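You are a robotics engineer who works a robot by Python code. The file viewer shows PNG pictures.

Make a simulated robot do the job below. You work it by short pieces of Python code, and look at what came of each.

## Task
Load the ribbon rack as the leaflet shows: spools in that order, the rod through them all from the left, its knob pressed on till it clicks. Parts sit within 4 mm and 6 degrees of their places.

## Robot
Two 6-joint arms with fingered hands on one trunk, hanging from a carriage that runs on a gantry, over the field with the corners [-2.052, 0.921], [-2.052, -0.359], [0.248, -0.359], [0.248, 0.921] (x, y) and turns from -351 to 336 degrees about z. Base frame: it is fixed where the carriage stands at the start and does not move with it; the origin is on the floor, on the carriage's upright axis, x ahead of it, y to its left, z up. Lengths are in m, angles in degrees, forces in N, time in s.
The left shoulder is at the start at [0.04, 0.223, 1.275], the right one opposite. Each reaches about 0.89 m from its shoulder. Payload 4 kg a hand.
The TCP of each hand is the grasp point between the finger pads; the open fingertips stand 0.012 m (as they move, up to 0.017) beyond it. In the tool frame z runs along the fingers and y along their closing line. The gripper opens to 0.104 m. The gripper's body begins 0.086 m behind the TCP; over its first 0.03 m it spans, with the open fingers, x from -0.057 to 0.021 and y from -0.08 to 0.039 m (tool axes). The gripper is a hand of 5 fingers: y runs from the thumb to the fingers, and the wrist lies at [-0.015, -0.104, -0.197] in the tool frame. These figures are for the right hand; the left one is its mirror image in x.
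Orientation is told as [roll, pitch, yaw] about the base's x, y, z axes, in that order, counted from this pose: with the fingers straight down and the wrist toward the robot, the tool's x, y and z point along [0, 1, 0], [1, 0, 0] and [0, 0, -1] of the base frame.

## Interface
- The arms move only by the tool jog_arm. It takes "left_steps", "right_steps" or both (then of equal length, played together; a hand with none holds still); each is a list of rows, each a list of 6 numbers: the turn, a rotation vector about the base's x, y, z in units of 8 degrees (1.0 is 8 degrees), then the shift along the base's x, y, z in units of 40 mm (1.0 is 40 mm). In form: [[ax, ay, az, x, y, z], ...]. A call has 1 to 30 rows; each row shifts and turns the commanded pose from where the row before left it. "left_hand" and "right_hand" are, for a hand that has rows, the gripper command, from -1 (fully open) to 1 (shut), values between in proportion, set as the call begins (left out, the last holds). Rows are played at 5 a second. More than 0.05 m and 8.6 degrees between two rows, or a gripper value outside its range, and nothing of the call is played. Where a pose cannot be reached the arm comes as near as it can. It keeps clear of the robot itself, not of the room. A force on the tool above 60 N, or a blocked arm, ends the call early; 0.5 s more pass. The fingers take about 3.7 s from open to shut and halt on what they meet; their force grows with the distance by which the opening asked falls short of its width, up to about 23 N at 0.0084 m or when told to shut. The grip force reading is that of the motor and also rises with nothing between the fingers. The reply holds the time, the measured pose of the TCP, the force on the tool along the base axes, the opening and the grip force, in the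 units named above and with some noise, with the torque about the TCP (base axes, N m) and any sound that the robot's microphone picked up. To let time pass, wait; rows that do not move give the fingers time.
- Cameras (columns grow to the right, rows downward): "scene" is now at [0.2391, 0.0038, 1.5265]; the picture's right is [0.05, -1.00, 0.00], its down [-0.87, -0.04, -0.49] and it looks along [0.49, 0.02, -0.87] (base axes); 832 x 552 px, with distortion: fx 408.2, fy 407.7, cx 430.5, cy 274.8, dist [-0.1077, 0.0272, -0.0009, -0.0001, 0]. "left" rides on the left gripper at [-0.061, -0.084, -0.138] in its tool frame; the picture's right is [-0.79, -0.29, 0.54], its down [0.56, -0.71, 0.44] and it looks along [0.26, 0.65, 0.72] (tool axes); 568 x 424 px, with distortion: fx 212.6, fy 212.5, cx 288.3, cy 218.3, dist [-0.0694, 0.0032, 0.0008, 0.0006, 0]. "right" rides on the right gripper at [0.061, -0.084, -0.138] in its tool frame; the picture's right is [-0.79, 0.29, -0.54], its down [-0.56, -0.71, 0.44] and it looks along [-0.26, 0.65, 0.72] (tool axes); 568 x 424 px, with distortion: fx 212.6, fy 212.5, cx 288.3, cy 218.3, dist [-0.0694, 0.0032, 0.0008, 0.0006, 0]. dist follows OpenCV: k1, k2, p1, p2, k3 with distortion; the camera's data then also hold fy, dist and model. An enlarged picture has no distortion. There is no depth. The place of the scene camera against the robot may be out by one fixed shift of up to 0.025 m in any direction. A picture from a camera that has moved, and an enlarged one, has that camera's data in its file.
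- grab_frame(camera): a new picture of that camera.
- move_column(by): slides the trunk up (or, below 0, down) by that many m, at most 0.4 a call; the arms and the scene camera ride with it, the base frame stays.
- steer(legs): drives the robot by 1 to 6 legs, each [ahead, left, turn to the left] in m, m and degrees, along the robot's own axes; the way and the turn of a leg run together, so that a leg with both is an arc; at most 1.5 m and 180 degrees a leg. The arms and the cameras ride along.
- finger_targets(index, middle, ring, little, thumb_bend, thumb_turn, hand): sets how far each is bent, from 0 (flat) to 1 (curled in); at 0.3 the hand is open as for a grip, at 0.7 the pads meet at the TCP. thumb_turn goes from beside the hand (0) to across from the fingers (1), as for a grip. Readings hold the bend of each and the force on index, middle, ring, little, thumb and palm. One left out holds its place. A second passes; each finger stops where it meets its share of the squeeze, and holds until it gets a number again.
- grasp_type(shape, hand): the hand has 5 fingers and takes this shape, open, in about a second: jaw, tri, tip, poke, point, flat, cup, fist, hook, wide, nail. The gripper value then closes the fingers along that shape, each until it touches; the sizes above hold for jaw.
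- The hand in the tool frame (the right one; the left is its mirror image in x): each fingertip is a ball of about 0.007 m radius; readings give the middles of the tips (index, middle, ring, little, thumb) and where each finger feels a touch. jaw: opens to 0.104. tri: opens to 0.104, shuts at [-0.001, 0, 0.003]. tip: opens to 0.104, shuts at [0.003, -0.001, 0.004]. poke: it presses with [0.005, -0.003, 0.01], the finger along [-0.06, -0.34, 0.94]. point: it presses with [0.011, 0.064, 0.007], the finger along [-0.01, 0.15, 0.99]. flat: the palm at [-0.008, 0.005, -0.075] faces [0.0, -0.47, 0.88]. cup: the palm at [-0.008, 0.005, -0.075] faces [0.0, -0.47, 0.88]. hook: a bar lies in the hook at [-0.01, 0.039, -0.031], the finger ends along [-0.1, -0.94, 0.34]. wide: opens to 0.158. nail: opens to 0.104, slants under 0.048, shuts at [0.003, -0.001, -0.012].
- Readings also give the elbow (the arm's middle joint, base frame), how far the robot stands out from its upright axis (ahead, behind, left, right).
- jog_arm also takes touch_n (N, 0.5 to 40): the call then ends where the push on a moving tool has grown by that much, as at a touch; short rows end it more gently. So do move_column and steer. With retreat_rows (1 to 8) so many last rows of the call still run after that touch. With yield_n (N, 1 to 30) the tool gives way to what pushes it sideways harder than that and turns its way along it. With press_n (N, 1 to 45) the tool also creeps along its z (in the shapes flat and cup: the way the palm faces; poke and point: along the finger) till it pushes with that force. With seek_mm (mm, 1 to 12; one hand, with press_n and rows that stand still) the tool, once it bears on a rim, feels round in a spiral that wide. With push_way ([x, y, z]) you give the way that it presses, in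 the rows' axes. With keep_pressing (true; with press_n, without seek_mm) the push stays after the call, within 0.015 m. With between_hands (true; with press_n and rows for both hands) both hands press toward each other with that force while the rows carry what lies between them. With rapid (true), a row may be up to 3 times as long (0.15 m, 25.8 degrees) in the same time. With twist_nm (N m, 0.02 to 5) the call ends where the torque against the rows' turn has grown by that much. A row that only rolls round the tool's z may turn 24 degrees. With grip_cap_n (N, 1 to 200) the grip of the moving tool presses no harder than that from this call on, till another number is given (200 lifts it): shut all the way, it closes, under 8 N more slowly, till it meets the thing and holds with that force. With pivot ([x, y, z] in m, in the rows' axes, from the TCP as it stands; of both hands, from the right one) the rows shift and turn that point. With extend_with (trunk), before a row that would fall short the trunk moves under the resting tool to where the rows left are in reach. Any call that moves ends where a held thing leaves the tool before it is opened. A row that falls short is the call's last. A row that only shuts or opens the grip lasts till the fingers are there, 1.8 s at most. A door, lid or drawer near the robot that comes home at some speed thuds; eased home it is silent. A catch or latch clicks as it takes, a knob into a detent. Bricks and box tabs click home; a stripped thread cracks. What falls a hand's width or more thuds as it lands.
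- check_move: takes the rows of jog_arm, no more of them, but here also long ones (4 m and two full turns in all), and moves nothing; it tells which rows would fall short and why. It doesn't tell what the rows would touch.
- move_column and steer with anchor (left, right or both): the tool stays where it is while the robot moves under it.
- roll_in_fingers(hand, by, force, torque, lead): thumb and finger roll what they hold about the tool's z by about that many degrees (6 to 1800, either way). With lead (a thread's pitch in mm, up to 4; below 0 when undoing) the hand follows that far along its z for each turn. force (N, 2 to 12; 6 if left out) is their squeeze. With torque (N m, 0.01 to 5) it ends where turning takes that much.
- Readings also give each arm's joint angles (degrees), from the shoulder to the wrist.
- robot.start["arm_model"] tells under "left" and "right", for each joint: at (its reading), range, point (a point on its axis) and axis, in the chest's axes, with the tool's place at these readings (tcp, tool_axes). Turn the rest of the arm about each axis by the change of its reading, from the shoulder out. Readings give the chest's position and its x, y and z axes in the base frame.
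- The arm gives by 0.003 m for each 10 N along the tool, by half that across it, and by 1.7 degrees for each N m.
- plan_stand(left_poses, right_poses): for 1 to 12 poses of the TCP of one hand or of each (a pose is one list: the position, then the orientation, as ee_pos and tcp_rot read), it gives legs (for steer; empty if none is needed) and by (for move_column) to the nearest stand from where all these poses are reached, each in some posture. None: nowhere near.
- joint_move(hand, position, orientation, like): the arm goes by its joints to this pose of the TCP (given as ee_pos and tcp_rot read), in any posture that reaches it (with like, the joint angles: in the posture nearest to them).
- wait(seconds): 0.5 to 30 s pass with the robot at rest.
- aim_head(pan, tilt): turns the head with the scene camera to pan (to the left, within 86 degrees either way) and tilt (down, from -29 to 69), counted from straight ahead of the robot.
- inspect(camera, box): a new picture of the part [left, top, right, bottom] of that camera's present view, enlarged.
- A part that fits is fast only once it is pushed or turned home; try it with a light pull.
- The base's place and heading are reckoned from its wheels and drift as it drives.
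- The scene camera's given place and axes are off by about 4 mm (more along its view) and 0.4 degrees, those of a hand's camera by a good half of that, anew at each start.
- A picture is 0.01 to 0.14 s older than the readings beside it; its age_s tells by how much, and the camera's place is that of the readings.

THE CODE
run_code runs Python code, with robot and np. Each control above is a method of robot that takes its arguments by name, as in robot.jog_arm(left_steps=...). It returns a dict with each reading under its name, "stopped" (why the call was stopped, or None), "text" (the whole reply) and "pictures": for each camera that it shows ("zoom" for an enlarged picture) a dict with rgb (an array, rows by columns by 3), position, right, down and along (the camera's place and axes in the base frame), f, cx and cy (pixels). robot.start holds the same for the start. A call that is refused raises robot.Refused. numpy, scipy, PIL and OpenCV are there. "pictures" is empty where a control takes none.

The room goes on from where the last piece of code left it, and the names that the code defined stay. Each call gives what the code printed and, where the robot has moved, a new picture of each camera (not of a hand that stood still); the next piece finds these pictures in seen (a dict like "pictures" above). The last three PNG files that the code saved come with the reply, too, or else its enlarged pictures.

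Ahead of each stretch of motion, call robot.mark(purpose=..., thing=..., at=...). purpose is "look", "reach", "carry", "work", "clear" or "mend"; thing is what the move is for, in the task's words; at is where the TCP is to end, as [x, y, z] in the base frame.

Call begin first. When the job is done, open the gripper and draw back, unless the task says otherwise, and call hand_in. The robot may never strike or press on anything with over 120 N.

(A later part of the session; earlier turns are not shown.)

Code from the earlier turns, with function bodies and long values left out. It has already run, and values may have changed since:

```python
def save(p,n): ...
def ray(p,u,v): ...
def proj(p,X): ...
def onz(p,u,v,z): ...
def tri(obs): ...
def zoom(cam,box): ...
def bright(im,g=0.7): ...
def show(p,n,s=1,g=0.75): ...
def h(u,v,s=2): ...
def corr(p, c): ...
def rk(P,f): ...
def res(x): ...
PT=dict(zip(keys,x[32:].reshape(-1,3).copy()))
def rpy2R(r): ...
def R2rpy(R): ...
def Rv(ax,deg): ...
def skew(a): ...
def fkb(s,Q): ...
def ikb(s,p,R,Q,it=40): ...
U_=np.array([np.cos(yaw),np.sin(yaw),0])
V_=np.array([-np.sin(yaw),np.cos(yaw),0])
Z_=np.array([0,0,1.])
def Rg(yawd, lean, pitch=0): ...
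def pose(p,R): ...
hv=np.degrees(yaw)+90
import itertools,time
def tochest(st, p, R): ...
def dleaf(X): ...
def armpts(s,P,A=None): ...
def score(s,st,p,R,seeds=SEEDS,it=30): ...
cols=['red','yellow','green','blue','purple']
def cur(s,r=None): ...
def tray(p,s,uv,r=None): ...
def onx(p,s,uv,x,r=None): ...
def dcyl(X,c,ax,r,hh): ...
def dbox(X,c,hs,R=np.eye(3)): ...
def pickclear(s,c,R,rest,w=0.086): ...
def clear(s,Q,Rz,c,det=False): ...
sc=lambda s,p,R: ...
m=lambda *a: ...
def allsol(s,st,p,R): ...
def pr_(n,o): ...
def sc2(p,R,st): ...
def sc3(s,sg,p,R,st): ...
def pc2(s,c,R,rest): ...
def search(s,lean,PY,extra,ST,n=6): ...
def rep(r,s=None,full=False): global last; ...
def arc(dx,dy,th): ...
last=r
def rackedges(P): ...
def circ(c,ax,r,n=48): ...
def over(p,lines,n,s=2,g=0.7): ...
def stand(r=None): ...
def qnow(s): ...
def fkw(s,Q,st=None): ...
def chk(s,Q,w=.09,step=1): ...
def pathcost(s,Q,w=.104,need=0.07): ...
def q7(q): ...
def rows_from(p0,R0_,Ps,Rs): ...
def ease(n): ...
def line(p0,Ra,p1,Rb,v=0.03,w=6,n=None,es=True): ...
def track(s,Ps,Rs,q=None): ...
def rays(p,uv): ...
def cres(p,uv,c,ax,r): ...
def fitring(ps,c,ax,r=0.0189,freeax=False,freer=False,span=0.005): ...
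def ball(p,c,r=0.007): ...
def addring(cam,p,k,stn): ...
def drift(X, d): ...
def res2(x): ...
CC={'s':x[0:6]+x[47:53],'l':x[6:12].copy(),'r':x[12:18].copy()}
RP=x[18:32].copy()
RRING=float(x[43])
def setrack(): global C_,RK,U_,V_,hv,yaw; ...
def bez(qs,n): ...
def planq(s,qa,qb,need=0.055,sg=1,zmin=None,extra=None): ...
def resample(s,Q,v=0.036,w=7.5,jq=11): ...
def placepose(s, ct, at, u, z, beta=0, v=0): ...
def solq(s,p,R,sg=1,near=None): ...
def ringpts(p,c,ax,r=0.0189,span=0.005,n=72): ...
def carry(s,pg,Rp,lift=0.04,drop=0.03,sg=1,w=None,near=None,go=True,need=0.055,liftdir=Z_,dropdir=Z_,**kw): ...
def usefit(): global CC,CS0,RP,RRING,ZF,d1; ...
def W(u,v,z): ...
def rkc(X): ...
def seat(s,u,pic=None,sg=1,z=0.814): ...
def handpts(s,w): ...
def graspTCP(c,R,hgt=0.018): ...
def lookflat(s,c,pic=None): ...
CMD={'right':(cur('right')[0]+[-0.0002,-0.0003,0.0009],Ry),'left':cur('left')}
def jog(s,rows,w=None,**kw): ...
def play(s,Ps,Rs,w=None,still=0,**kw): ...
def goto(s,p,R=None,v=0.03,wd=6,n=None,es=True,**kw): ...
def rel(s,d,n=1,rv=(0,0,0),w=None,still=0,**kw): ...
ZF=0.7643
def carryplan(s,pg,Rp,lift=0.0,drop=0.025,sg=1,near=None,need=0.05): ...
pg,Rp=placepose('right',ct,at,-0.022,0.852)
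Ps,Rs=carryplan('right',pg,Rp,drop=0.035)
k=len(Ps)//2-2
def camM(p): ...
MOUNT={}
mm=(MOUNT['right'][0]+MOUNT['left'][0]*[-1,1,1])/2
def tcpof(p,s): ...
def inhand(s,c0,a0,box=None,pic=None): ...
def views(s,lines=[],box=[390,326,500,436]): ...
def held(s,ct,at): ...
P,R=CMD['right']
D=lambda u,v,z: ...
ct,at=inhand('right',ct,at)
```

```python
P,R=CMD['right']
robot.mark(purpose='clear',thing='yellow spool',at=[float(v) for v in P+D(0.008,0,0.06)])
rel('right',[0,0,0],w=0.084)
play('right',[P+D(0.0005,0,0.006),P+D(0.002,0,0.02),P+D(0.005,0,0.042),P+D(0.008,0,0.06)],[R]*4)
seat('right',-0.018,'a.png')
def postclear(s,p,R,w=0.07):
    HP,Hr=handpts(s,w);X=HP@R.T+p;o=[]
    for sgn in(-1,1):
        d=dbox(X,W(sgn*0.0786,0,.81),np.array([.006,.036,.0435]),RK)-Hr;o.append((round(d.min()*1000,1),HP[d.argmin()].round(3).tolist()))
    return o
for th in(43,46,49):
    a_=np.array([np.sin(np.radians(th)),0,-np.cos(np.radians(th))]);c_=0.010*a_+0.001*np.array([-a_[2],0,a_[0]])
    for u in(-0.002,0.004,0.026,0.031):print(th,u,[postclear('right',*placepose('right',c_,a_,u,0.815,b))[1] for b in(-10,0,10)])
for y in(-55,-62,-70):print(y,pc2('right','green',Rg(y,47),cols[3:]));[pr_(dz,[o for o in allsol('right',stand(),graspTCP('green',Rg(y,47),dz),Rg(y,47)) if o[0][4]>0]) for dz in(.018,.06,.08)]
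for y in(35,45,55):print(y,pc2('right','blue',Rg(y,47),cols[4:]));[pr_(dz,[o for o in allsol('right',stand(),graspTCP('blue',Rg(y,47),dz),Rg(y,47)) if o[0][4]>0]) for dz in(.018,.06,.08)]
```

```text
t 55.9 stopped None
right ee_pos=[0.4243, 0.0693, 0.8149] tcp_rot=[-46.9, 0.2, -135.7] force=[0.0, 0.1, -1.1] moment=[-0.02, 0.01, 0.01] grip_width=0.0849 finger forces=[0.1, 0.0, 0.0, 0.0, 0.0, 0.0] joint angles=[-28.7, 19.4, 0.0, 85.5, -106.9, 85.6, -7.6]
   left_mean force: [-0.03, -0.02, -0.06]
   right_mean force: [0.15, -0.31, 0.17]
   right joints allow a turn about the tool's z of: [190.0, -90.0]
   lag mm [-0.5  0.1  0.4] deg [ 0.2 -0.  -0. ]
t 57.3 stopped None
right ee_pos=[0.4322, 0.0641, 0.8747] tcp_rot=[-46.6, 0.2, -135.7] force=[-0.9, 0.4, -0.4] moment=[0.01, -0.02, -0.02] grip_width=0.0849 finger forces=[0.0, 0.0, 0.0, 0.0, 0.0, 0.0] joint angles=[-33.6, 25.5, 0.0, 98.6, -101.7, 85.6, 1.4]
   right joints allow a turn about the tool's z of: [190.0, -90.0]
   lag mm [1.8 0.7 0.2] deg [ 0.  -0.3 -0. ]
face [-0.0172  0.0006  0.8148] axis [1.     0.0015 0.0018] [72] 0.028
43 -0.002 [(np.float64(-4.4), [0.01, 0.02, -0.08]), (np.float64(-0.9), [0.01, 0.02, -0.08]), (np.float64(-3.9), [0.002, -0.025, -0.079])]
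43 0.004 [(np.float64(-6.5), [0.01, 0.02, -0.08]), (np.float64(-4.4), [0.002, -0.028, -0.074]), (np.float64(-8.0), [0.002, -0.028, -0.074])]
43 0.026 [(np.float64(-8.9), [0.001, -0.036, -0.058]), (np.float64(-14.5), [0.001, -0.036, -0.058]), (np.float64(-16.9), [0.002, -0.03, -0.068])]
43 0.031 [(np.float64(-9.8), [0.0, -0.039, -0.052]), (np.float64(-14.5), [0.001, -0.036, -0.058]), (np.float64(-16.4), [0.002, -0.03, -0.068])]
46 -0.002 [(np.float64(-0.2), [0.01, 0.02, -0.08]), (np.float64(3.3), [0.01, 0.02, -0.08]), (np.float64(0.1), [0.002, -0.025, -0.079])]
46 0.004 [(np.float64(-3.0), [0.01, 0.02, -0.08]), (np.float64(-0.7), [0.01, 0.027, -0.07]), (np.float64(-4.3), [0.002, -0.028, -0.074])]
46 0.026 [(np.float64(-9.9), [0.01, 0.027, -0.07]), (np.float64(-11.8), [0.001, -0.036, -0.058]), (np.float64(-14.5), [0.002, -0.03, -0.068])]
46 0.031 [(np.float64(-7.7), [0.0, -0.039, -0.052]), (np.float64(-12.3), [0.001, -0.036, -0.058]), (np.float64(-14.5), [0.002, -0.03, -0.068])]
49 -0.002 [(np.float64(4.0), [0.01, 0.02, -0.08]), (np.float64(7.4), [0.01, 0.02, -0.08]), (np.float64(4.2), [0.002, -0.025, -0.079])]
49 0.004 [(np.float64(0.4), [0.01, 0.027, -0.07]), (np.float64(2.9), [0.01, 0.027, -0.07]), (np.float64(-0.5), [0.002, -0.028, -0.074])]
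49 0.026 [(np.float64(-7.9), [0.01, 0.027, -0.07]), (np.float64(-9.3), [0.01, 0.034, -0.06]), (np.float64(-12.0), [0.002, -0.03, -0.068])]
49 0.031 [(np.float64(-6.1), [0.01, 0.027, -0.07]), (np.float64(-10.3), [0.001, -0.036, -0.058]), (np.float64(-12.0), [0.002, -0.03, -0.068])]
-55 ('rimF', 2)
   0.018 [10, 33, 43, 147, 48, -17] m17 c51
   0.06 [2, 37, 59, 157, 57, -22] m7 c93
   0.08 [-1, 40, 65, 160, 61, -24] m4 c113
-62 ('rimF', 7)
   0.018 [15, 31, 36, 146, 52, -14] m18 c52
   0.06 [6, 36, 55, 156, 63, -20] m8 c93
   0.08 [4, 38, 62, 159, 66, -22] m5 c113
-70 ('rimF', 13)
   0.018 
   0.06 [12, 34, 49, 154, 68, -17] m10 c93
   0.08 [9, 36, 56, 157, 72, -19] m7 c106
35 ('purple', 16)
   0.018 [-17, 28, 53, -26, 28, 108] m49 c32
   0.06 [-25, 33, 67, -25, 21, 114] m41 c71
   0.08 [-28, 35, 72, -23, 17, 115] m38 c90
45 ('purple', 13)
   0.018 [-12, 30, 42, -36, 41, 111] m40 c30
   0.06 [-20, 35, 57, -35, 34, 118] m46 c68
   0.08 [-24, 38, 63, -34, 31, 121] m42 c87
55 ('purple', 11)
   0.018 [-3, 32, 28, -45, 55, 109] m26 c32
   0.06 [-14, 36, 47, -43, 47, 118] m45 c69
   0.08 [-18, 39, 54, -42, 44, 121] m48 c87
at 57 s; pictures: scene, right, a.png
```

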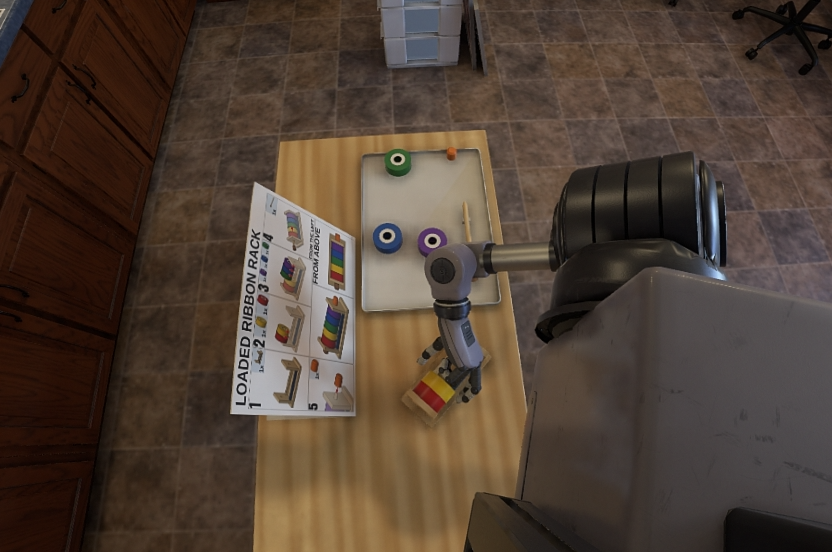

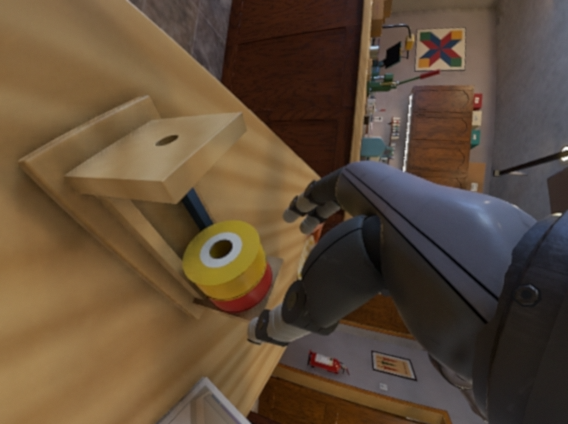

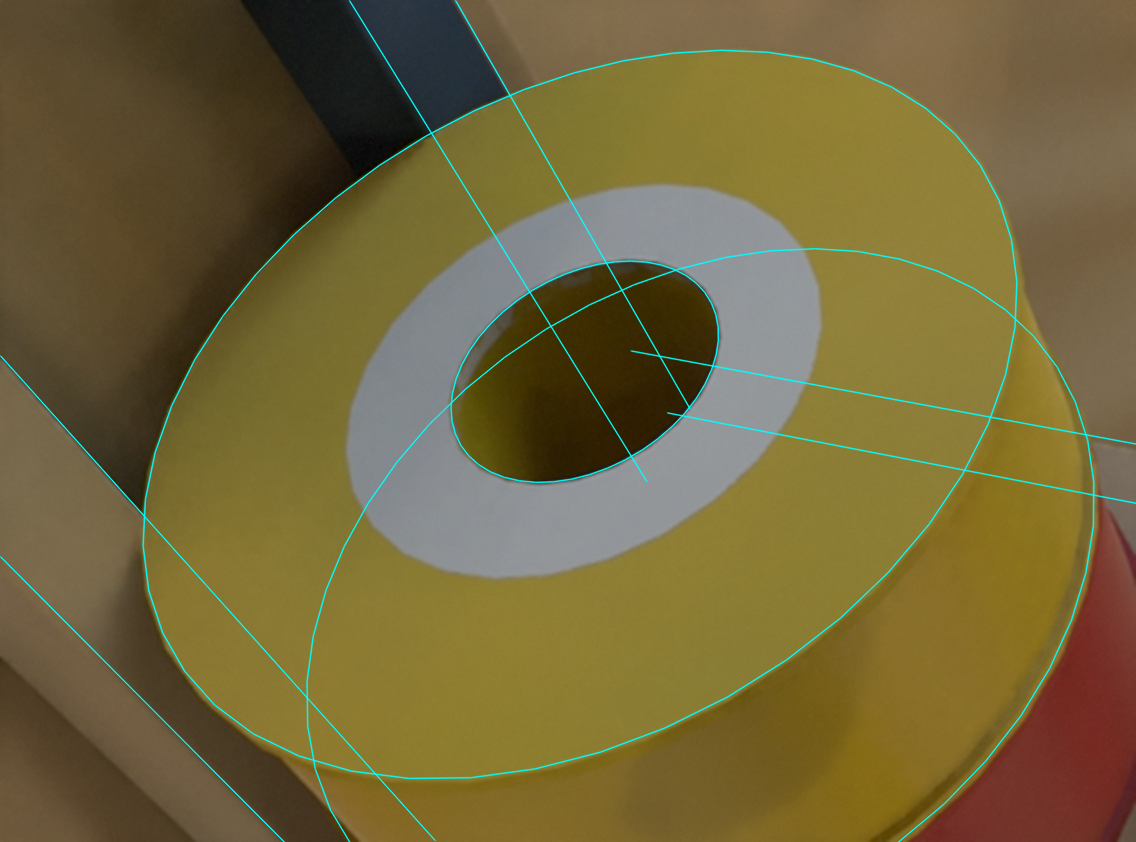

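```python
for th in(44,47,50):
    a_=np.array([-np.sin(np.radians(th)),0,-np.cos(np.radians(th))]);c_=0.009*a_+0.002*np.array([a_[2],0,-a_[0]])
    p,R=placepose('left',c_,a_,0.056,0.815,0);HP,Hr=handpts('left',.07);X=HP@R.T+p;d=dcyl(X,W(-0.016,0,.8145),U_,.035,.056)-Hr
    print(th,'neigh',round(d.min()*1e3,1),HP[d.argmin()],'post for green',[postclear('left',*placepose('left',c_,a_,u,0.815,0))[0][0] for u in(-.002,.004)])
ST=np.array(list(itertools.product([0.16,0.2,0.24],np.arange(-0.35,0.21,0.05),np.arange(-60,31,7.5),[-0.04,0,0.04,0.08,0.12,0.16])),float)
ex={'pl':[[(W(u,0,z),Rg(hv-180,42,b)) for u in(0.0,.056) for z in(.817,.89)] for b in(-12,0,12)],'rod':[[(np.array([.673,-.031,z]),Rg(90,0,b)) for z in(.78,.84)] for b in(-12,0,12)]}
search('left',-48,{'green':[60,75,90,105],'blue':[55,110,120,128],'purple':[0,15,35,60,90,120]},{'pl':ex['pl']},ST,5)
search('left',-48,{'green':[60,75,90,105],'blue':[55,110,120,128],'purple':[0,15,35,60,90,120]},ex,ST,5)
search('left',-48,{'blue':[110,120,128],'purple':[0,15,35,60,90,120]},ex,ST,5)
```

```text
44 neigh 2.7 [-0.     -0.0458 -0.0112] post for green [np.float64(-1.7), np.float64(1.8)]
47 neigh 2.6 [-0.0096  0.0438  0.0001] post for green [np.float64(1.9), np.float64(6.0)]
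50 neigh 2.4 [-0.0096  0.0438  0.0001] post for green [np.float64(5.5), np.float64(10.2)]
left -1 5
[  0.24  -0.   -30.     0.08] 4.5 {'green': [11, 3, -67, -99], 'blue': [11, -99, -99, -99], 'purple': [2, 7, 10, -9, 3, -99], 'pl': [-49, -50, 5]}
[  0.24   0.05 -30.     0.08] 4.3 {'green': [8, -58, -99, -99], 'blue': [11, -99, -99, -99], 'purple': [-1, 10, 12, -8, -84, -99], 'pl': [-70, 1, 4]}
[  0.24  -0.1  -15.     0.04] 4.0 {'green': [10, 11, -60, -99], 'blue': [13, 0, 4, -99], 'purple': [14, 22, 10, -10, -3, -99], 'pl': [-58, -61, 4]}
[  0.24   0.05 -37.5    0.08] 3.5 {'green': [11, 4, -73, -99], 'blue': [5, -99, -99, -99], 'purple': [-11, 2, 11, -7, -90, -99], 'pl': [-60, -49, 4]}
[  0.2   -0.   -37.5    0.08] 3.2 {'green': [3, -55, -99, -99], 'blue': [8, -99, -99, -99], 'purple': [1, -3, 11, -8, 3, -99], 'pl': [-47, 1, 3]}
left 1 96
[ 0.24 -0.15  0.    0.  ] 13.1 {'green': [-34, 15, -99, -99], 'blue': [-50, 10, 13, 15], 'purple': [0, -56, 13, -48, 7, -99], 'pl': [13, 16, 3]}
[  0.2    0.05 -30.     0.08] 12.0 {'green': [12, -99, -99, -99], 'blue': [-16, 18, 10, 5], 'purple': [-40, -17, -2, 5, 12, 9], 'pl': [16, 10, 0]}
[  0.2    0.1  -37.5    0.08] 11.3 {'green': [12, -99, -99, -99], 'blue': [-21, 11, 4, -99], 'purple': [-24, -34, -16, 5, 14, 4], 'pl': [15, 2, -7]}
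[  0.2   -0.05 -22.5    0.04] 11.2 {'green': [-39, 16, -99, -99], 'blue': [-49, 19, 12, 6], 'purple': [-44, -4, -42, 7, 18, 12], 'pl': [11, 7, 2]}
[  0.24   0.1  -37.5    0.12] 10.9 {'green': [17, -99, -99, -99], 'blue': [-6, 15, 8, 3], 'purple': [-30, -99, -1, 5, 11, -99], 'pl': [14, 15, 3]}
left -1 1
[  0.2   -0.   -37.5    0.08] 3.2 {'green': [3, -55, -99, -99], 'blue': [8, -99, -99, -99], 'purple': [1, -3, 11, -8, 3, -99], 'pl': [-47, 1, 3], 'rod': [3, 2, -99]}
[  0.24   0.05 -37.5    0.08] 2.0 {'green': [11, 4, -73, -99], 'blue': [5, -99, -99, -99], 'purple': [-11, 2, 11, -7, -90, -99], 'pl': [-60, -49, 4], 'rod': [2, 1, -99]}
left 1 5
[  0.24   0.05 -30.     0.12] 5.5 {'green': [17, -99, -99, -99], 'blue': [0, 21, 13, 8], 'purple': [-2, -6, 9, 5, 9, 11], 'pl': [14, 16, 4], 'rod': [6, 3, 0]}
[  0.24  -0.05 -15.     0.08] 4.9 {'green': [7, -99, -99, -99], 'blue': [1, 20, 19, 15], 'purple': [3, 7, -35, 7, 8, 5], 'pl': [15, 16, 4], 'rod': [5, -99, -99]}
[  0.24   0.2  -45.     0.12] 3.9 {'green': [23, -99, -99, -99], 'blue': [-17, 9, 3, -99], 'purple': [-22, -27, -14, 5, 10, -99], 'pl': [3, 4, -6], 'rod': [4, -99, -99]}
[  0.24  -0.   -30.     0.12] 3.8 {'green': [11, -99, -99, -99], 'blue': [11, 21, 13, 8], 'purple': [7, -4, 6, 5, 15, 12], 'pl': [9, 11, 5], 'rod': [4, 2, -99]}
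[  0.24  -0.   -22.5    0.08] 3.2 {'green': [9, 25, -99, -99], 'blue': [0, 21, 15, 9], 'purple': [-44, -30, -34, 6, 7, 7], 'pl': [13, 15, 4], 'rod': [3, 1, -99]}
left -1 54
[ 0.2  -0.35  7.5   0.04] 11.0 {'blue': [11, -69, -99], 'purple': [-99, 27, 27, 10, 11, 5], 'pl': [2, 13, 11], 'rod': [12, 8, 5]}
[ 0.2  -0.35  7.5   0.  ] 10.9 {'blue': [9, 11, 5], 'purple': [-99, 28, 17, 4, 13, 13], 'pl': [-99, 8, 14], 'rod': [11, 7, 4]}
[ 0.16 -0.35  7.5   0.  ] 10.8 {'blue': [11, -70, -99], 'purple': [-99, 27, 22, 6, 12, 8], 'pl': [14, 18, 8], 'rod': [12, 8, 5]}
[ 0.24 -0.35  7.5   0.04] 10.7 {'blue': [11, 10, 2], 'purple': [-99, 28, 26, 9, 12, 10], 'pl': [-99, -64, 13], 'rod': [11, 7, 4]}
[ 0.16 -0.3   0.    0.  ] 10.3 {'blue': [8, 11, 1], 'purple': [16, 28, 13, -1, 7, 10], 'pl': [-99, -99, 16], 'rod': [10, 9, 6]}
left 1 315
[ 0.24 -0.35  0.    0.12] 20.9 {'blue': [20, 25, -99], 'purple': [-99, -99, 14, -99, 17, 27], 'pl': [14, 25, 12], 'rod': [-98, 15, 21]}
[ 0.24 -0.35  7.5   0.12] 20.8 {'blue': [27, -99, -99], 'purple': [-99, -99, 14, -99, 20, 22], 'pl': [32, 23, 10], 'rod': [4, 21, 14]}
[ 0.24 -0.3  -7.5   0.16] 19.7 {'blue': [23, -99, -99], 'purple': [-99, -99, 8, 0, 25, 28], 'pl': [11, 20, 13], 'rod': [-96, 14, 20]}
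[ 0.24 -0.35 -7.5   0.16] 19.1 {'blue': [19, -99, -99], 'purple': [-99, -99, 14, -99, 20, 28], 'pl': [10, 21, 16], 'rod': [-95, 6, 20]}
[ 0.2  -0.3   0.    0.12] 19.0 {'blue': [27, -99, -99], 'purple': [-99, -99, 14, -99, 24, 22], 'pl': [27, 22, 9], 'rod': [3, 19, 15]}
at 57 s; pictures: none, as the robot has not moved
```

```python
def playlong(s,Ps,Rs,w=None,**kw):
    n=len(Ps)
    if n>30:
        k=n//2;r=play(s,Ps[:k],Rs[:k],w=w)
        if r['stopped']:return r
        return play(s,Ps[k:],Rs[k:],**kw)
    return play(s,Ps,Rs,w=w,**kw)
Rgr=Rg(-62,49);PT['green']=PT['green']+[-0.0003,-0.0015,0]
def graspTCP(c,R,hgt=0.018,off=0.003):
    f=R[:,2].copy();f[2]=0;f/=np.linalg.norm(f)
    return np.r_[PT[c][:2],ZF+hgt]-off*f
g=graspTCP('green',Rgr,0.0185)
robot.mark(purpose='reach',thing='green spool',at=[float(v) for v in g])
carry('right',g+[0,0,0.032],Rgr,lift=0,drop=0.018,w=0.084)
cy=lookflat('right','green','a.png');show(zoom('scene',[355,120,465,210]),'b.png',2)
```

```text
goal [4, 36, 59, 155, 64, -18] m9 c96
plan cost 1.206 clear [-22  -2  31  75  79  75  71  66  60  53  40  16  -5] 
 [[0.432, 0.064, 0.874], [0.521, 0.088, 0.906], [0.662, 0.108, 0.917], [0.78, 0.11, 0.919], [0.871, 0.116, 0.908], [0.953, 0.125, 0.877], [1.003, 0.128, 0.833]]
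rows 28 k 1.36
t 63.7 stopped None
right ee_pos=[1.0043, 0.1287, 0.8145] tcp_rot=[49.1, -0.2, -61.9] force=[0.3, 0.3, -0.4] moment=[-0.01, 0.01, 0.03] grip_width=0.0849 finger forces=[0.0, 0.0, 0.0, 0.1, 0.1, 0.0] joint angles=[7.0, 34.2, 0.0, 52.6, 151.4, 60.2, -16.4]
   right joints allow a turn about the tool's z of: [10.0, -120.0]
   lag mm [ 1.7  0.4 -0.3] deg [-0.1 -0.2  0.1]
green seen [1.0032 0.129  0.7918] model [1.0053 0.1297 0.7927] [44] 0.023
at 64 s; pictures: scene, right, a.png, b.png
```

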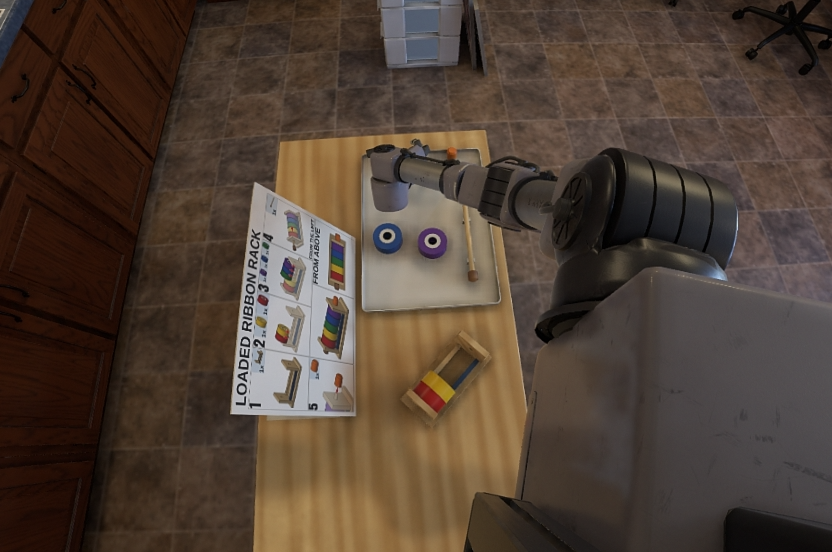

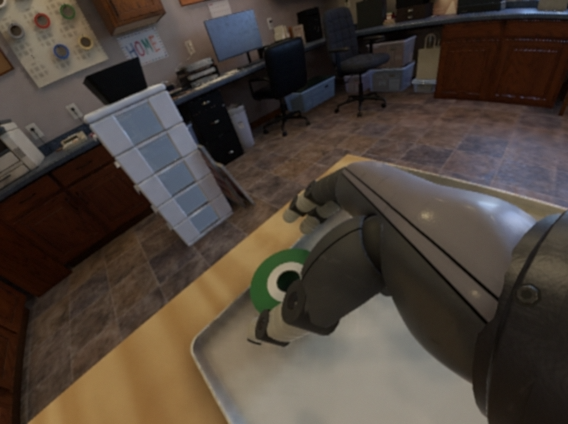

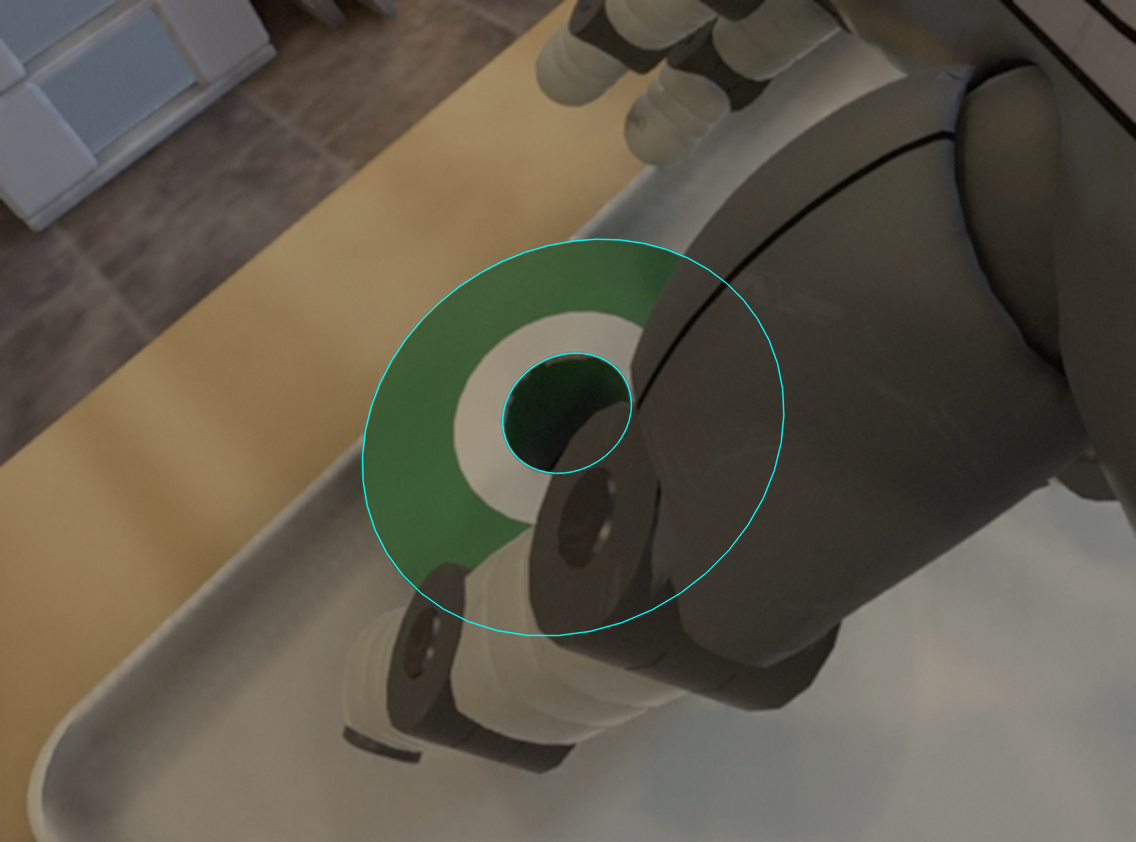

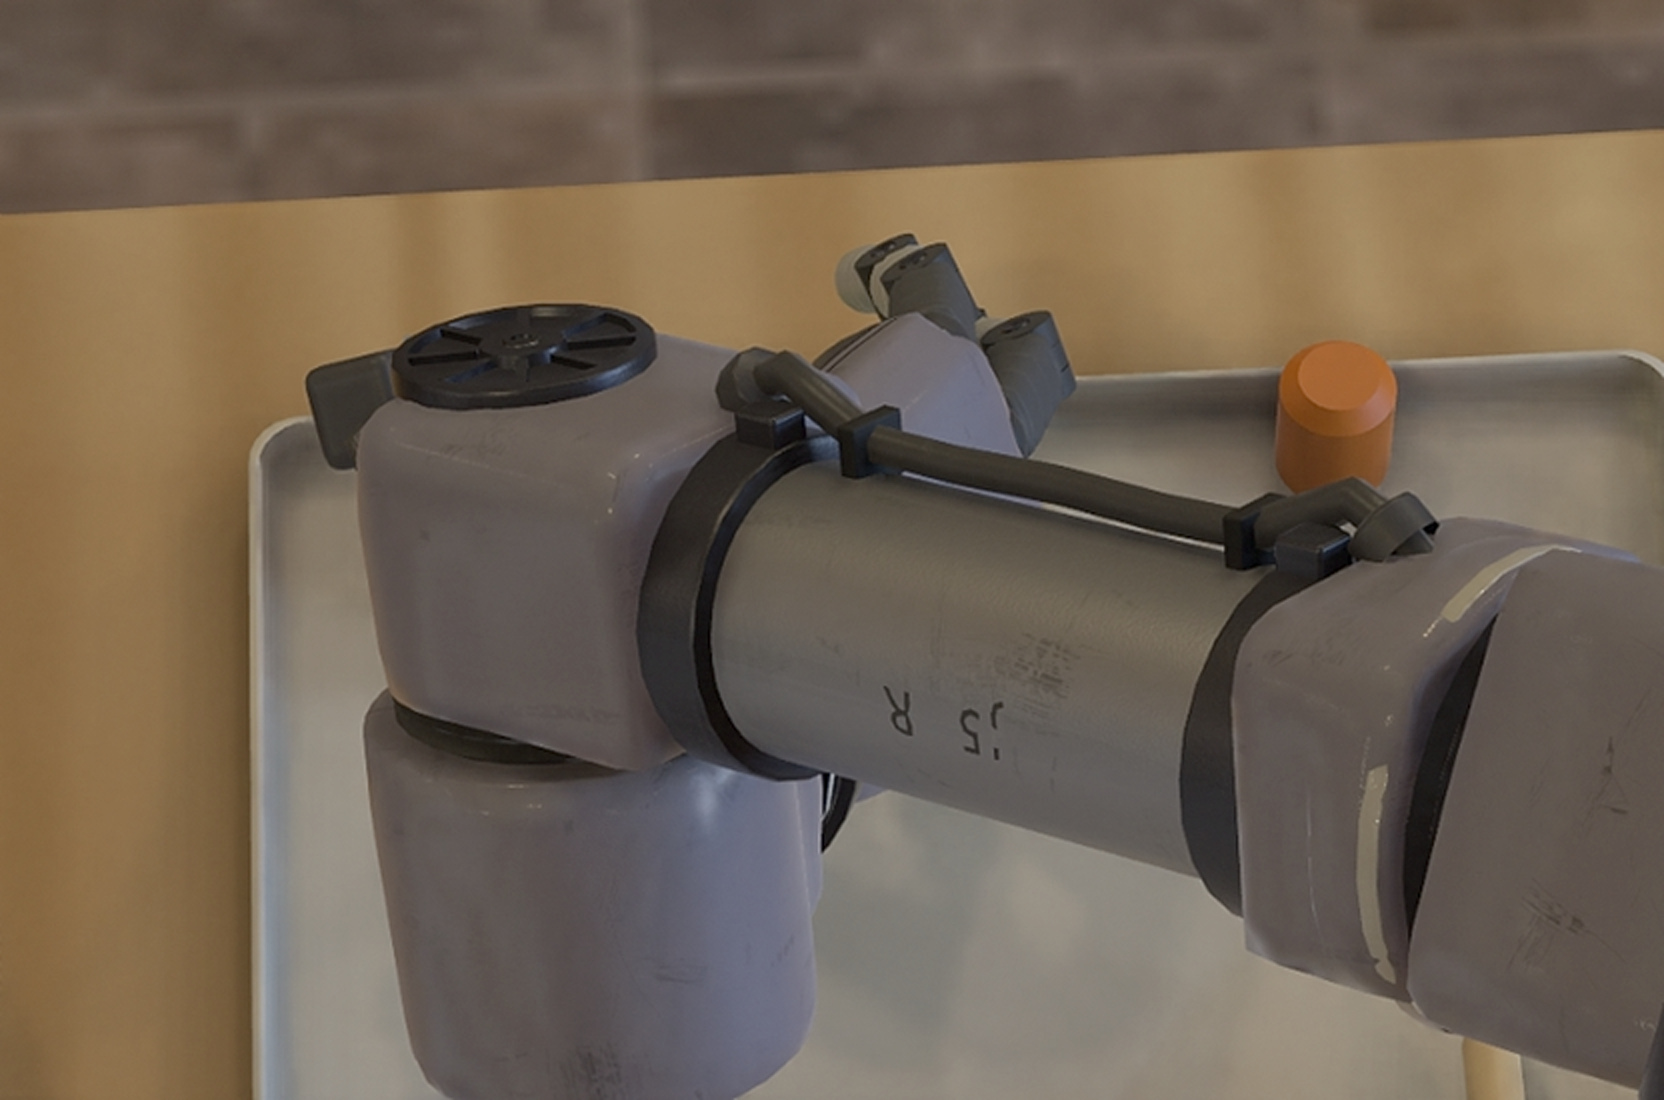

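```python
PT['green'][:2]=[1.0036,0.1302];g=graspTCP('green',Rgr,0.0180)
def pick(s,g,R,th):
    sg=1 if s=='right' else -1
    goto(s,g,R,n=7,es=False,touch_n=2.5)
    if cur(s)[0][2]>g[2]+0.003:print('HIGH');return None,None
    rel(s,[0,0,0],w=0.0,grip_cap_n=8);print(last[s+'_fingertips'])
    a_=np.array([sg*np.sin(np.radians(th)),0,-np.cos(np.radians(th))])
    ct,at=inhand(s,0.0095*a_,a_,pic='a.png');print('tips below face mm',[(round(1000*(ct-np.array(t))@at,1)) for t in np.array(last[s+'_fingertips'])[[0,1,4]]])
    return ct,at
ct,at=pick('right',g,Rgr,49)
```

```text
t 65.5 stopped None
right ee_pos=[1.0008, 0.1293, 0.7819] tcp_rot=[49.2, -0.1, -61.8] force=[-0.7, -0.6, 0.1] moment=[-0.03, 0.0, 0.02] grip_width=0.085 finger forces=[0.0, 0.2, 0.0, 0.1, 0.0, 0.0] joint angles=[14.2, 30.5, 0.0, 37.6, 143.0, 52.7, -10.8]
   right joints allow a turn about the tool's z of: [20.0, -40.0]
   lag mm [-0.2  0.5 -0.4] deg [ 0.  -0.2  0.2]
t 67.2 stopped None
right ee_pos=[1.0008, 0.129, 0.782] tcp_rot=[49.2, -0.1, -61.8] force=[-0.2, 0.6, 0.8] moment=[-0.01, -0.01, 0.0] grip_width=0.0642 finger forces=[3.9, 3.7, 0.0, 0.0, 7.2, 0.0] joint angles=[14.2, 30.5, 0.0, 37.7, 143.1, 52.8, -11.0]
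   left_mean force: [0.05, -0.13, 0.06]
   right_mean force: [0.08, -0.12, 0.74]
   right_touch: [[0.0093, 0.0332, 0.0042], [-0.0108, 0.0331, 0.0064], -, -, [-0.0003, -0.0345, 0.0035]]
   right joints allow a turn about the tool's z of: [20.0, -40.0]
   lag mm [-0.2  0.2 -0.3] deg [ 0.  -0.2  0.2]
[[0.009, 0.0387, 0.0031], [-0.0096, 0.0384, 0.0038], [-0.0261, -0.0074, -0.0603], [-0.0429, -0.0097, -0.0653], [0.0, -0.041, 0.0033]]
face ctr [ 0.0089  0.0002 -0.0043] axis [ 0.7542 -0.0015 -0.6566] theta 49.0 [72] 0.026 | in rack: face [0.3357 0.458  0.7908] axis [-0.0046 -0.0011  1.    ]
tips below face mm [np.float64(4.8), np.float64(19.3), np.float64(11.6)]
at 67 s; pictures: scene, right, a.png
```

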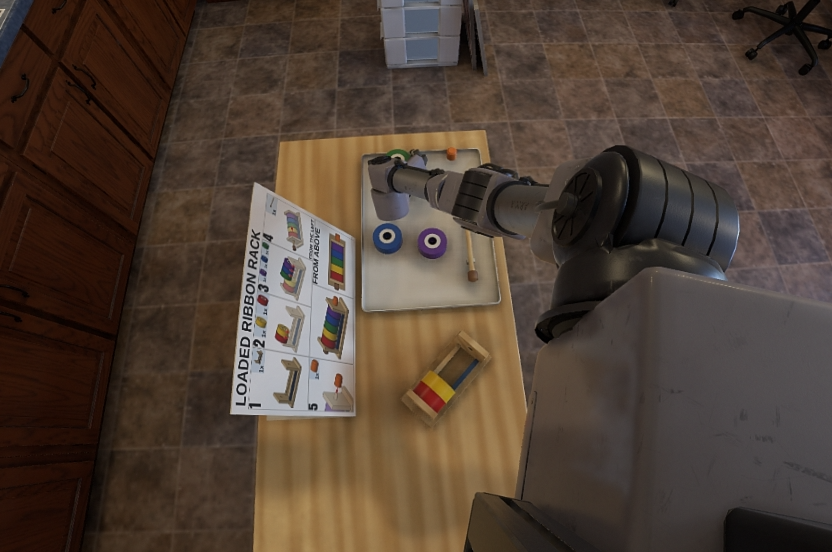

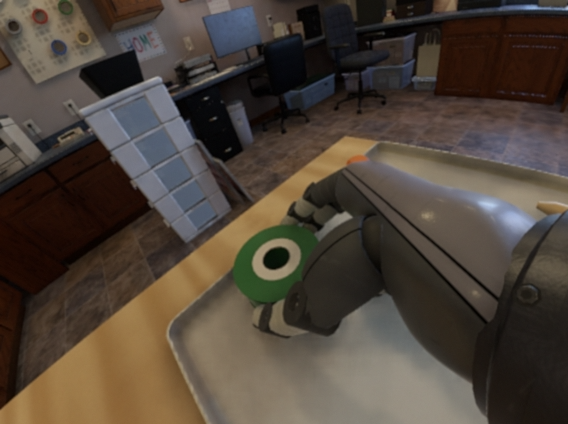

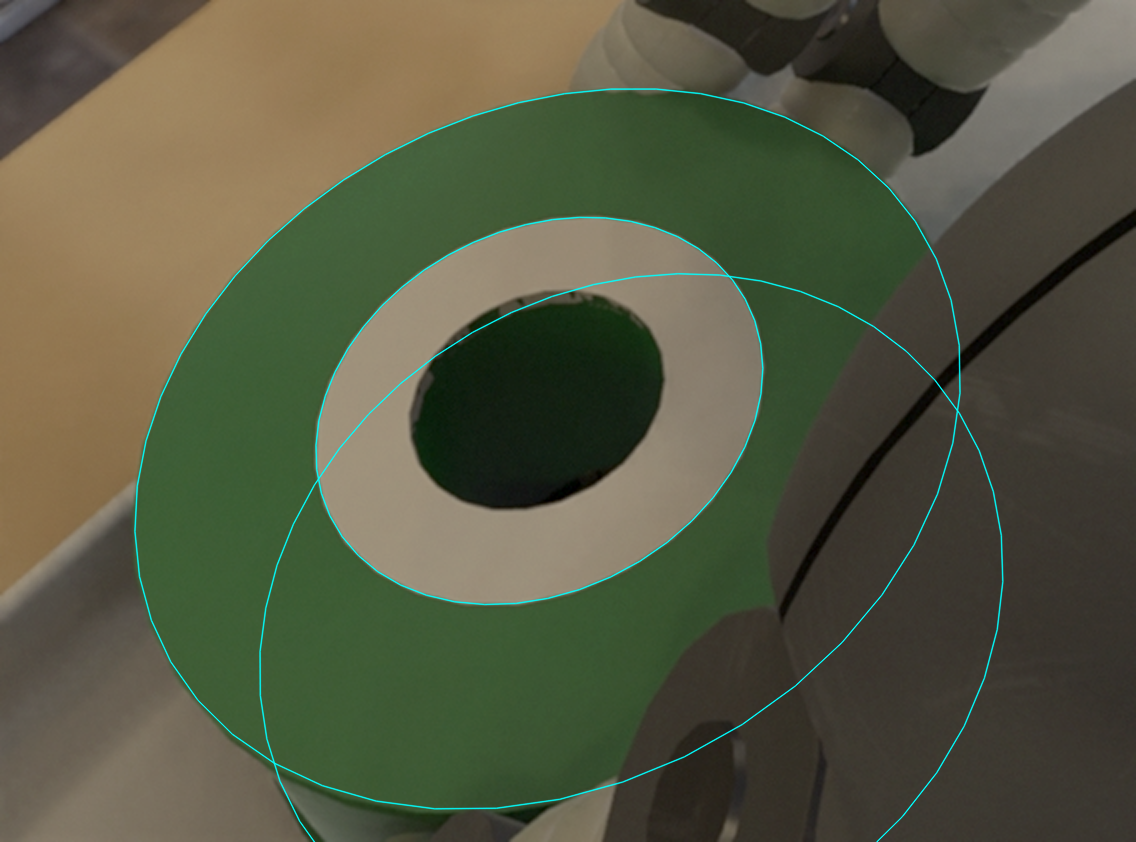

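```python
robot.mark(purpose='carry',thing='green spool',at=[float(v) for v in W(0.001,0,0.817)])
pg,Rp=placepose('right',ct,at,0.003,0.855)
Ps,Rs=carryplan('right',pg,Rp,lift=0.04,drop=0.035);k=max(len(Ps)-29,10)
play('right',Ps[:k],Rs[:k]);ct2,at2=inhand('right',ct,at)
if last['stopped'] is None and np.linalg.norm(ct2-ct)<0.003 and np.degrees(np.arccos(at@at2))<4:
    play('right',Ps[k:],Rs[k:]);ct,at=inhand('right',ct2,at2);views('right',held('right',ct,at))
```

```text
goal [-37, 31, 105, -101, 84, 9] m29 c136
plan cost 1.195 clear [-15   5  30  45  54  62  69  76  83  86  46  15  -4] 
 [[1.001, 0.129, 0.822], [0.953, 0.125, 0.868], [0.877, 0.115, 0.902], [0.793, 0.108, 0.917], [0.681, 0.106, 0.923], [0.538, 0.082, 0.921], [0.449, 0.044, 0.893]]
rows 35
t 70.3 stopped None
right ee_pos=[0.9348, 0.1243, 0.8766] tcp_rot=[53.6, -39.8, -16.8] force=[0.1, -0.8, -0.7] moment=[-0.03, 0.0, 0.0] grip_width=0.0646 finger forces=[3.9, 3.3, 0.0, 0.0, 7.6, 0.0] joint angles=[-18.7, 30.1, 0.0, 75.2, 92.4, 51.1, -8.6]
   right_touch: [[0.0089, 0.0328, 0.0043], [-0.009, 0.0312, 0.005], -, -, [0.0015, -0.0366, 0.0041]]
   right joints allow a turn about the tool's z of: [60.0, -260.0]
   lag mm [-1.   1.3 -1.1] deg [-0.1  0.1 -0. ]
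face ctr [ 0.0092 -0.0003 -0.0042] axis [ 0.7518  0.0045 -0.6593] theta 48.7 [72] 0.029 | in rack: face [0.2851 0.4049 0.8841] axis [-0.5126 -0.3801  0.7699]
t 76.4 stopped None
right ee_pos=[0.4475, 0.0459, 0.857] tcp_rot=[-41.0, 0.1, -135.6] force=[-1.0, -0.4, 0.2] moment=[-0.02, 0.02, -0.01] grip_width=0.0649 finger forces=[4.0, 3.6, 0.0, 0.1, 7.7, 0.0] joint angles=[-34.2, 27.3, 0.0, 97.6, -104.3, 85.1, 3.6]
   right_touch: [[0.0085, 0.0325, 0.0041], [-0.0094, 0.0318, 0.0048], -, -, [0.0009, -0.0363, 0.0046]]
   right joints allow a turn about the tool's z of: [190.0, -80.0]
   lag mm [-1.   1.5 -0.6] deg [ 0.  -0.1  0.1]
face ctr [ 0.0091 -0.0004 -0.0041] axis [ 0.7497 -0.0011 -0.6618] theta 48.6 [72] 0.024 | in rack: face [0.0157 0.002  0.8538] axis [1.     0.0037 0.0073]
at 76 s; pictures: scene, right, b.png, a.png
```

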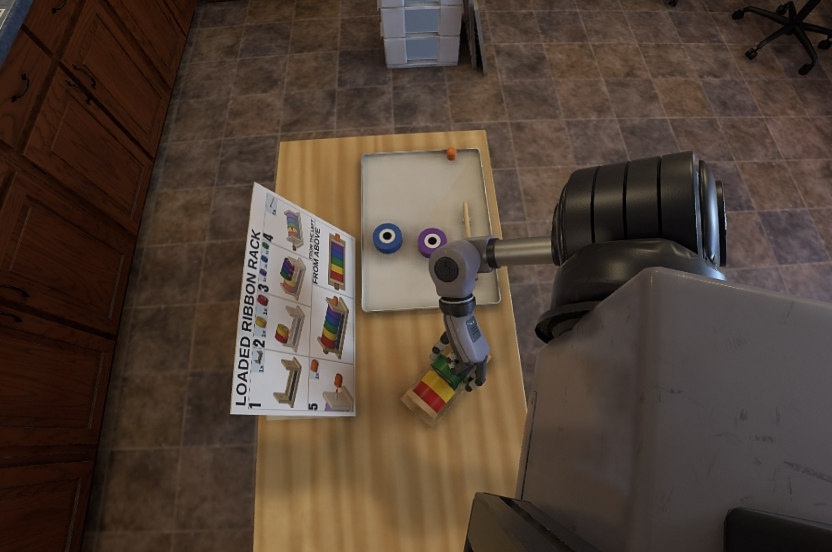

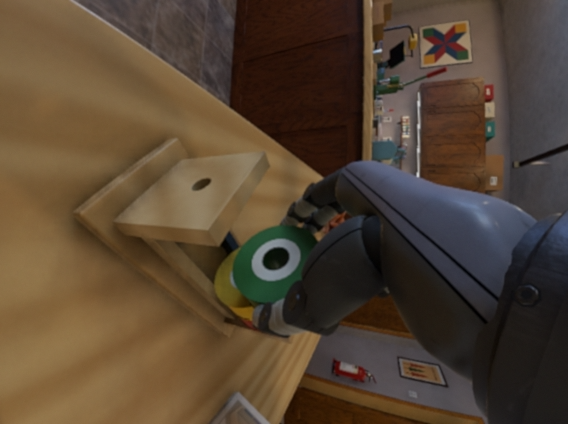

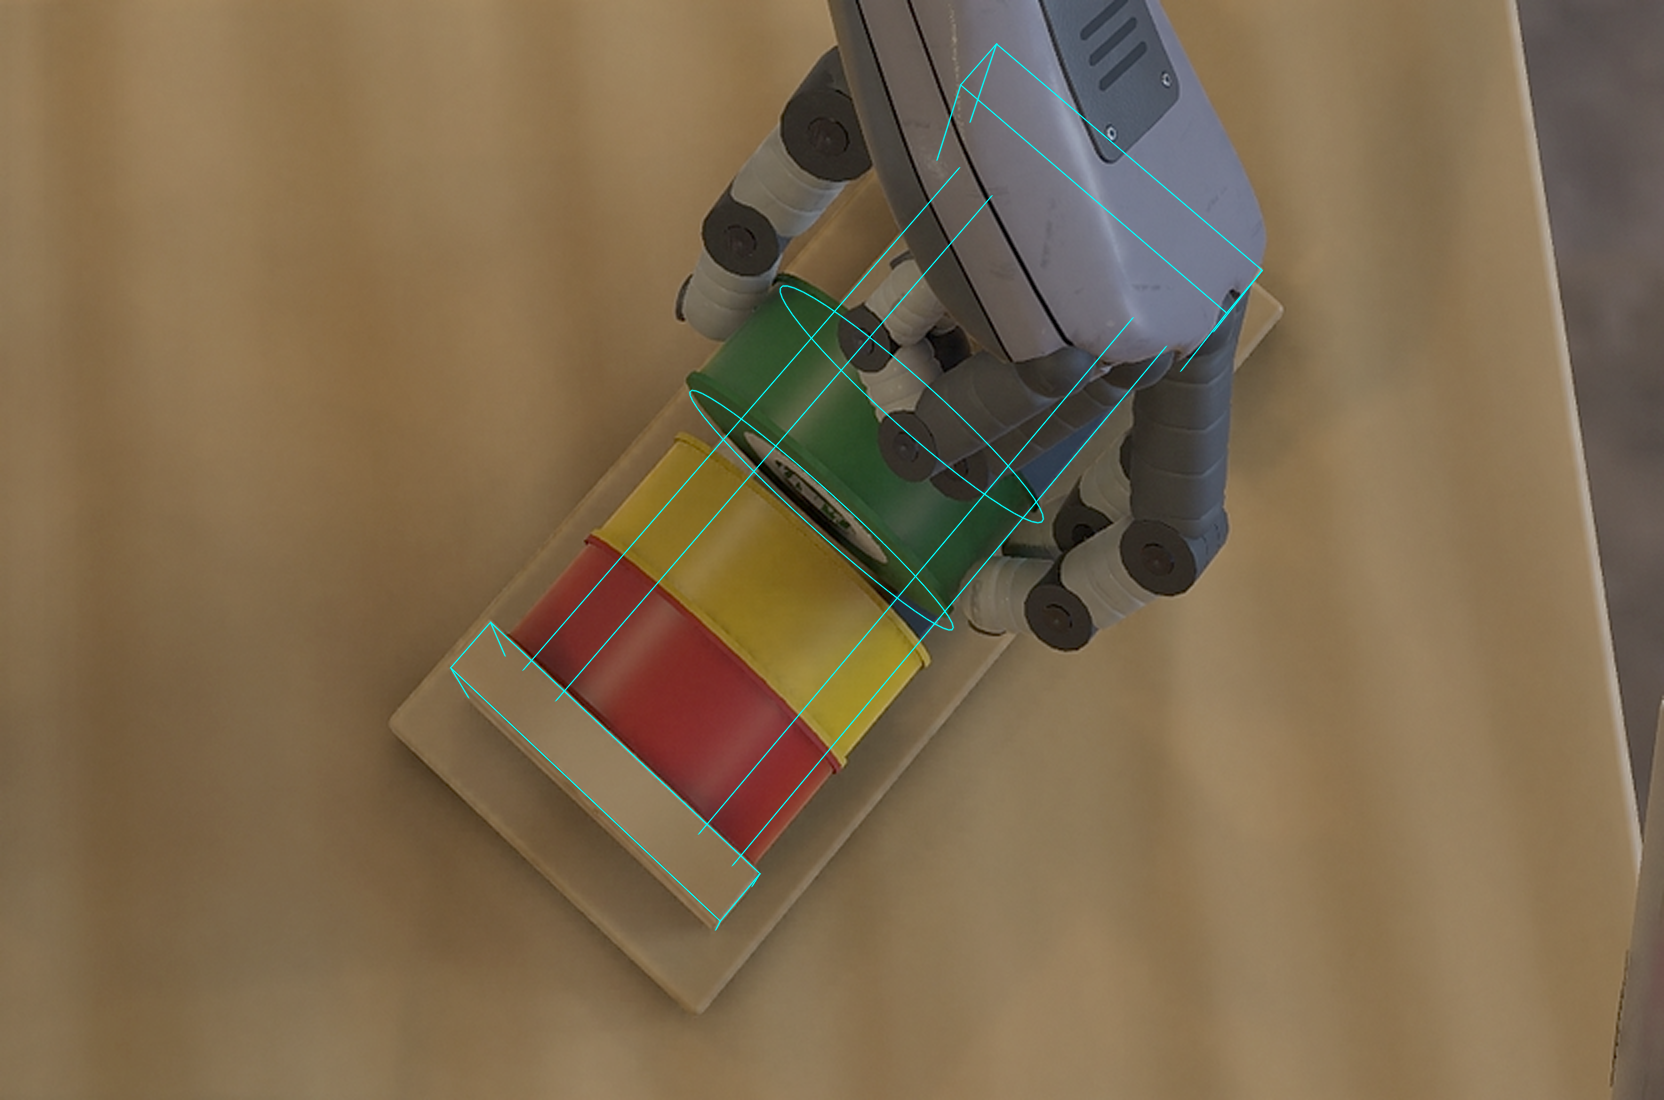

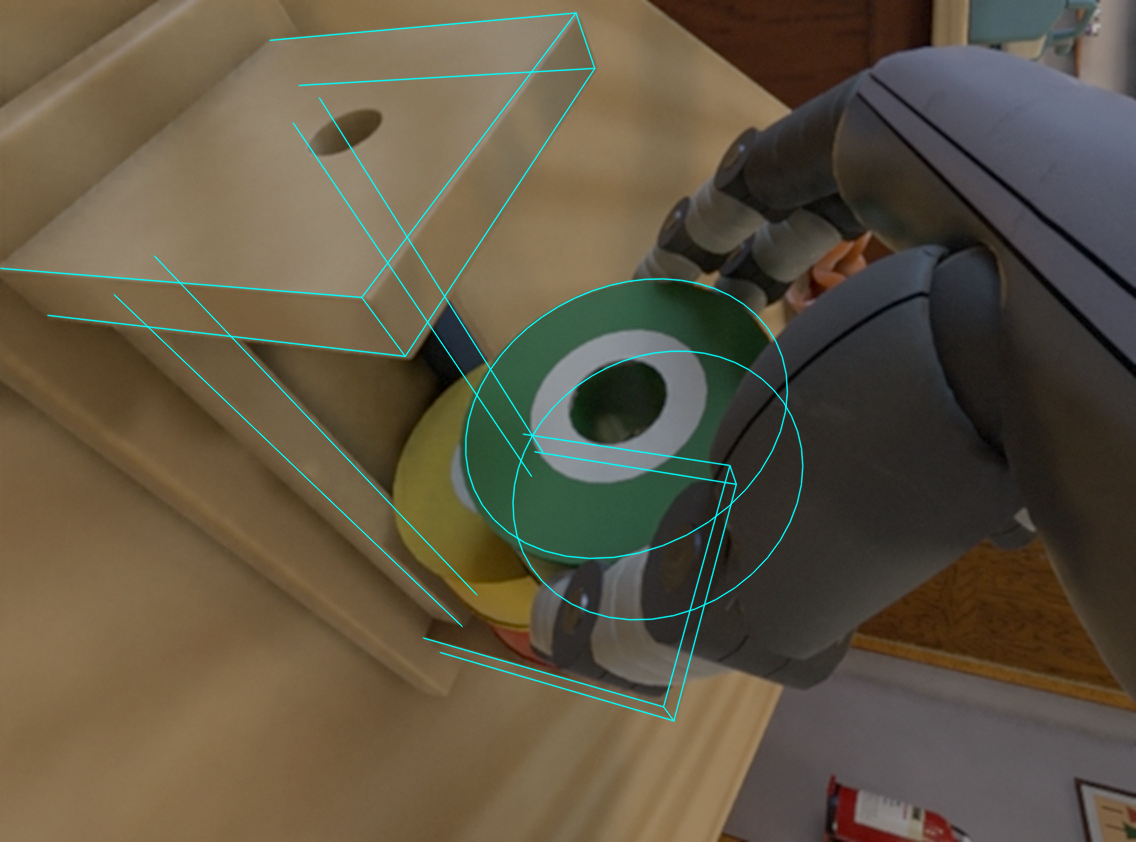

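```python
P,R=CMD['right']
play('right',[P+D(-0.0003,-0.001,-0.008),P+D(-0.001,-0.0015,-0.019),P+D(-0.0015,-0.0018,-0.029),P+D(-0.003,-0.0018,-0.035),P+D(-0.0045,-0.0018,-0.038),P+D(-0.006,-0.0018,-0.0398)],[R]*6,touch_n=2.5)
ct,at=inhand('right',ct,at);views('right');
```

```text
t 79.0 stopped stopped in row 6 (right hand): the force on the tool changed by as much as was asked; the commanded pose now lies on the row's line, as far along as the tool got
right ee_pos=[0.4426, 0.0463, 0.819] tcp_rot=[-41.0, 0.1, -135.6] force=[-0.1, -0.4, 0.6] moment=[0.0, 0.01, -0.01] grip_width=0.0649 finger forces=[4.0, 4.0, 0.0, 0.0, 7.8, 0.0] joint angles=[-31.3, 23.1, 0.0, 89.5, -108.0, 85.0, -2.0]
   right_touch: [[0.0092, 0.033, 0.0032], [-0.0088, 0.0327, 0.0048], -, -, [-0.0005, -0.0367, 0.0037]]
   right joints allow a turn about the tool's z of: [190.0, -80.0]
   stopped in row 6 (right hand): the force on the tool changed by as much as was asked; the commanded pose now lies on the row's line, as far along as the tool got
   lag mm [-0.4 -1.1  1.2] deg [ 0.  -0.1  0.1]
face ctr [ 0.0087 -0.0004 -0.0043] axis [ 0.7518 -0.0052 -0.6594] theta 48.7 [53] 0.02 | in rack: face [ 0.0112 -0.      0.8155] axis [1.     0.0067 0.0055]
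at 79 s; pictures: scene, right, b.png, a.png
```

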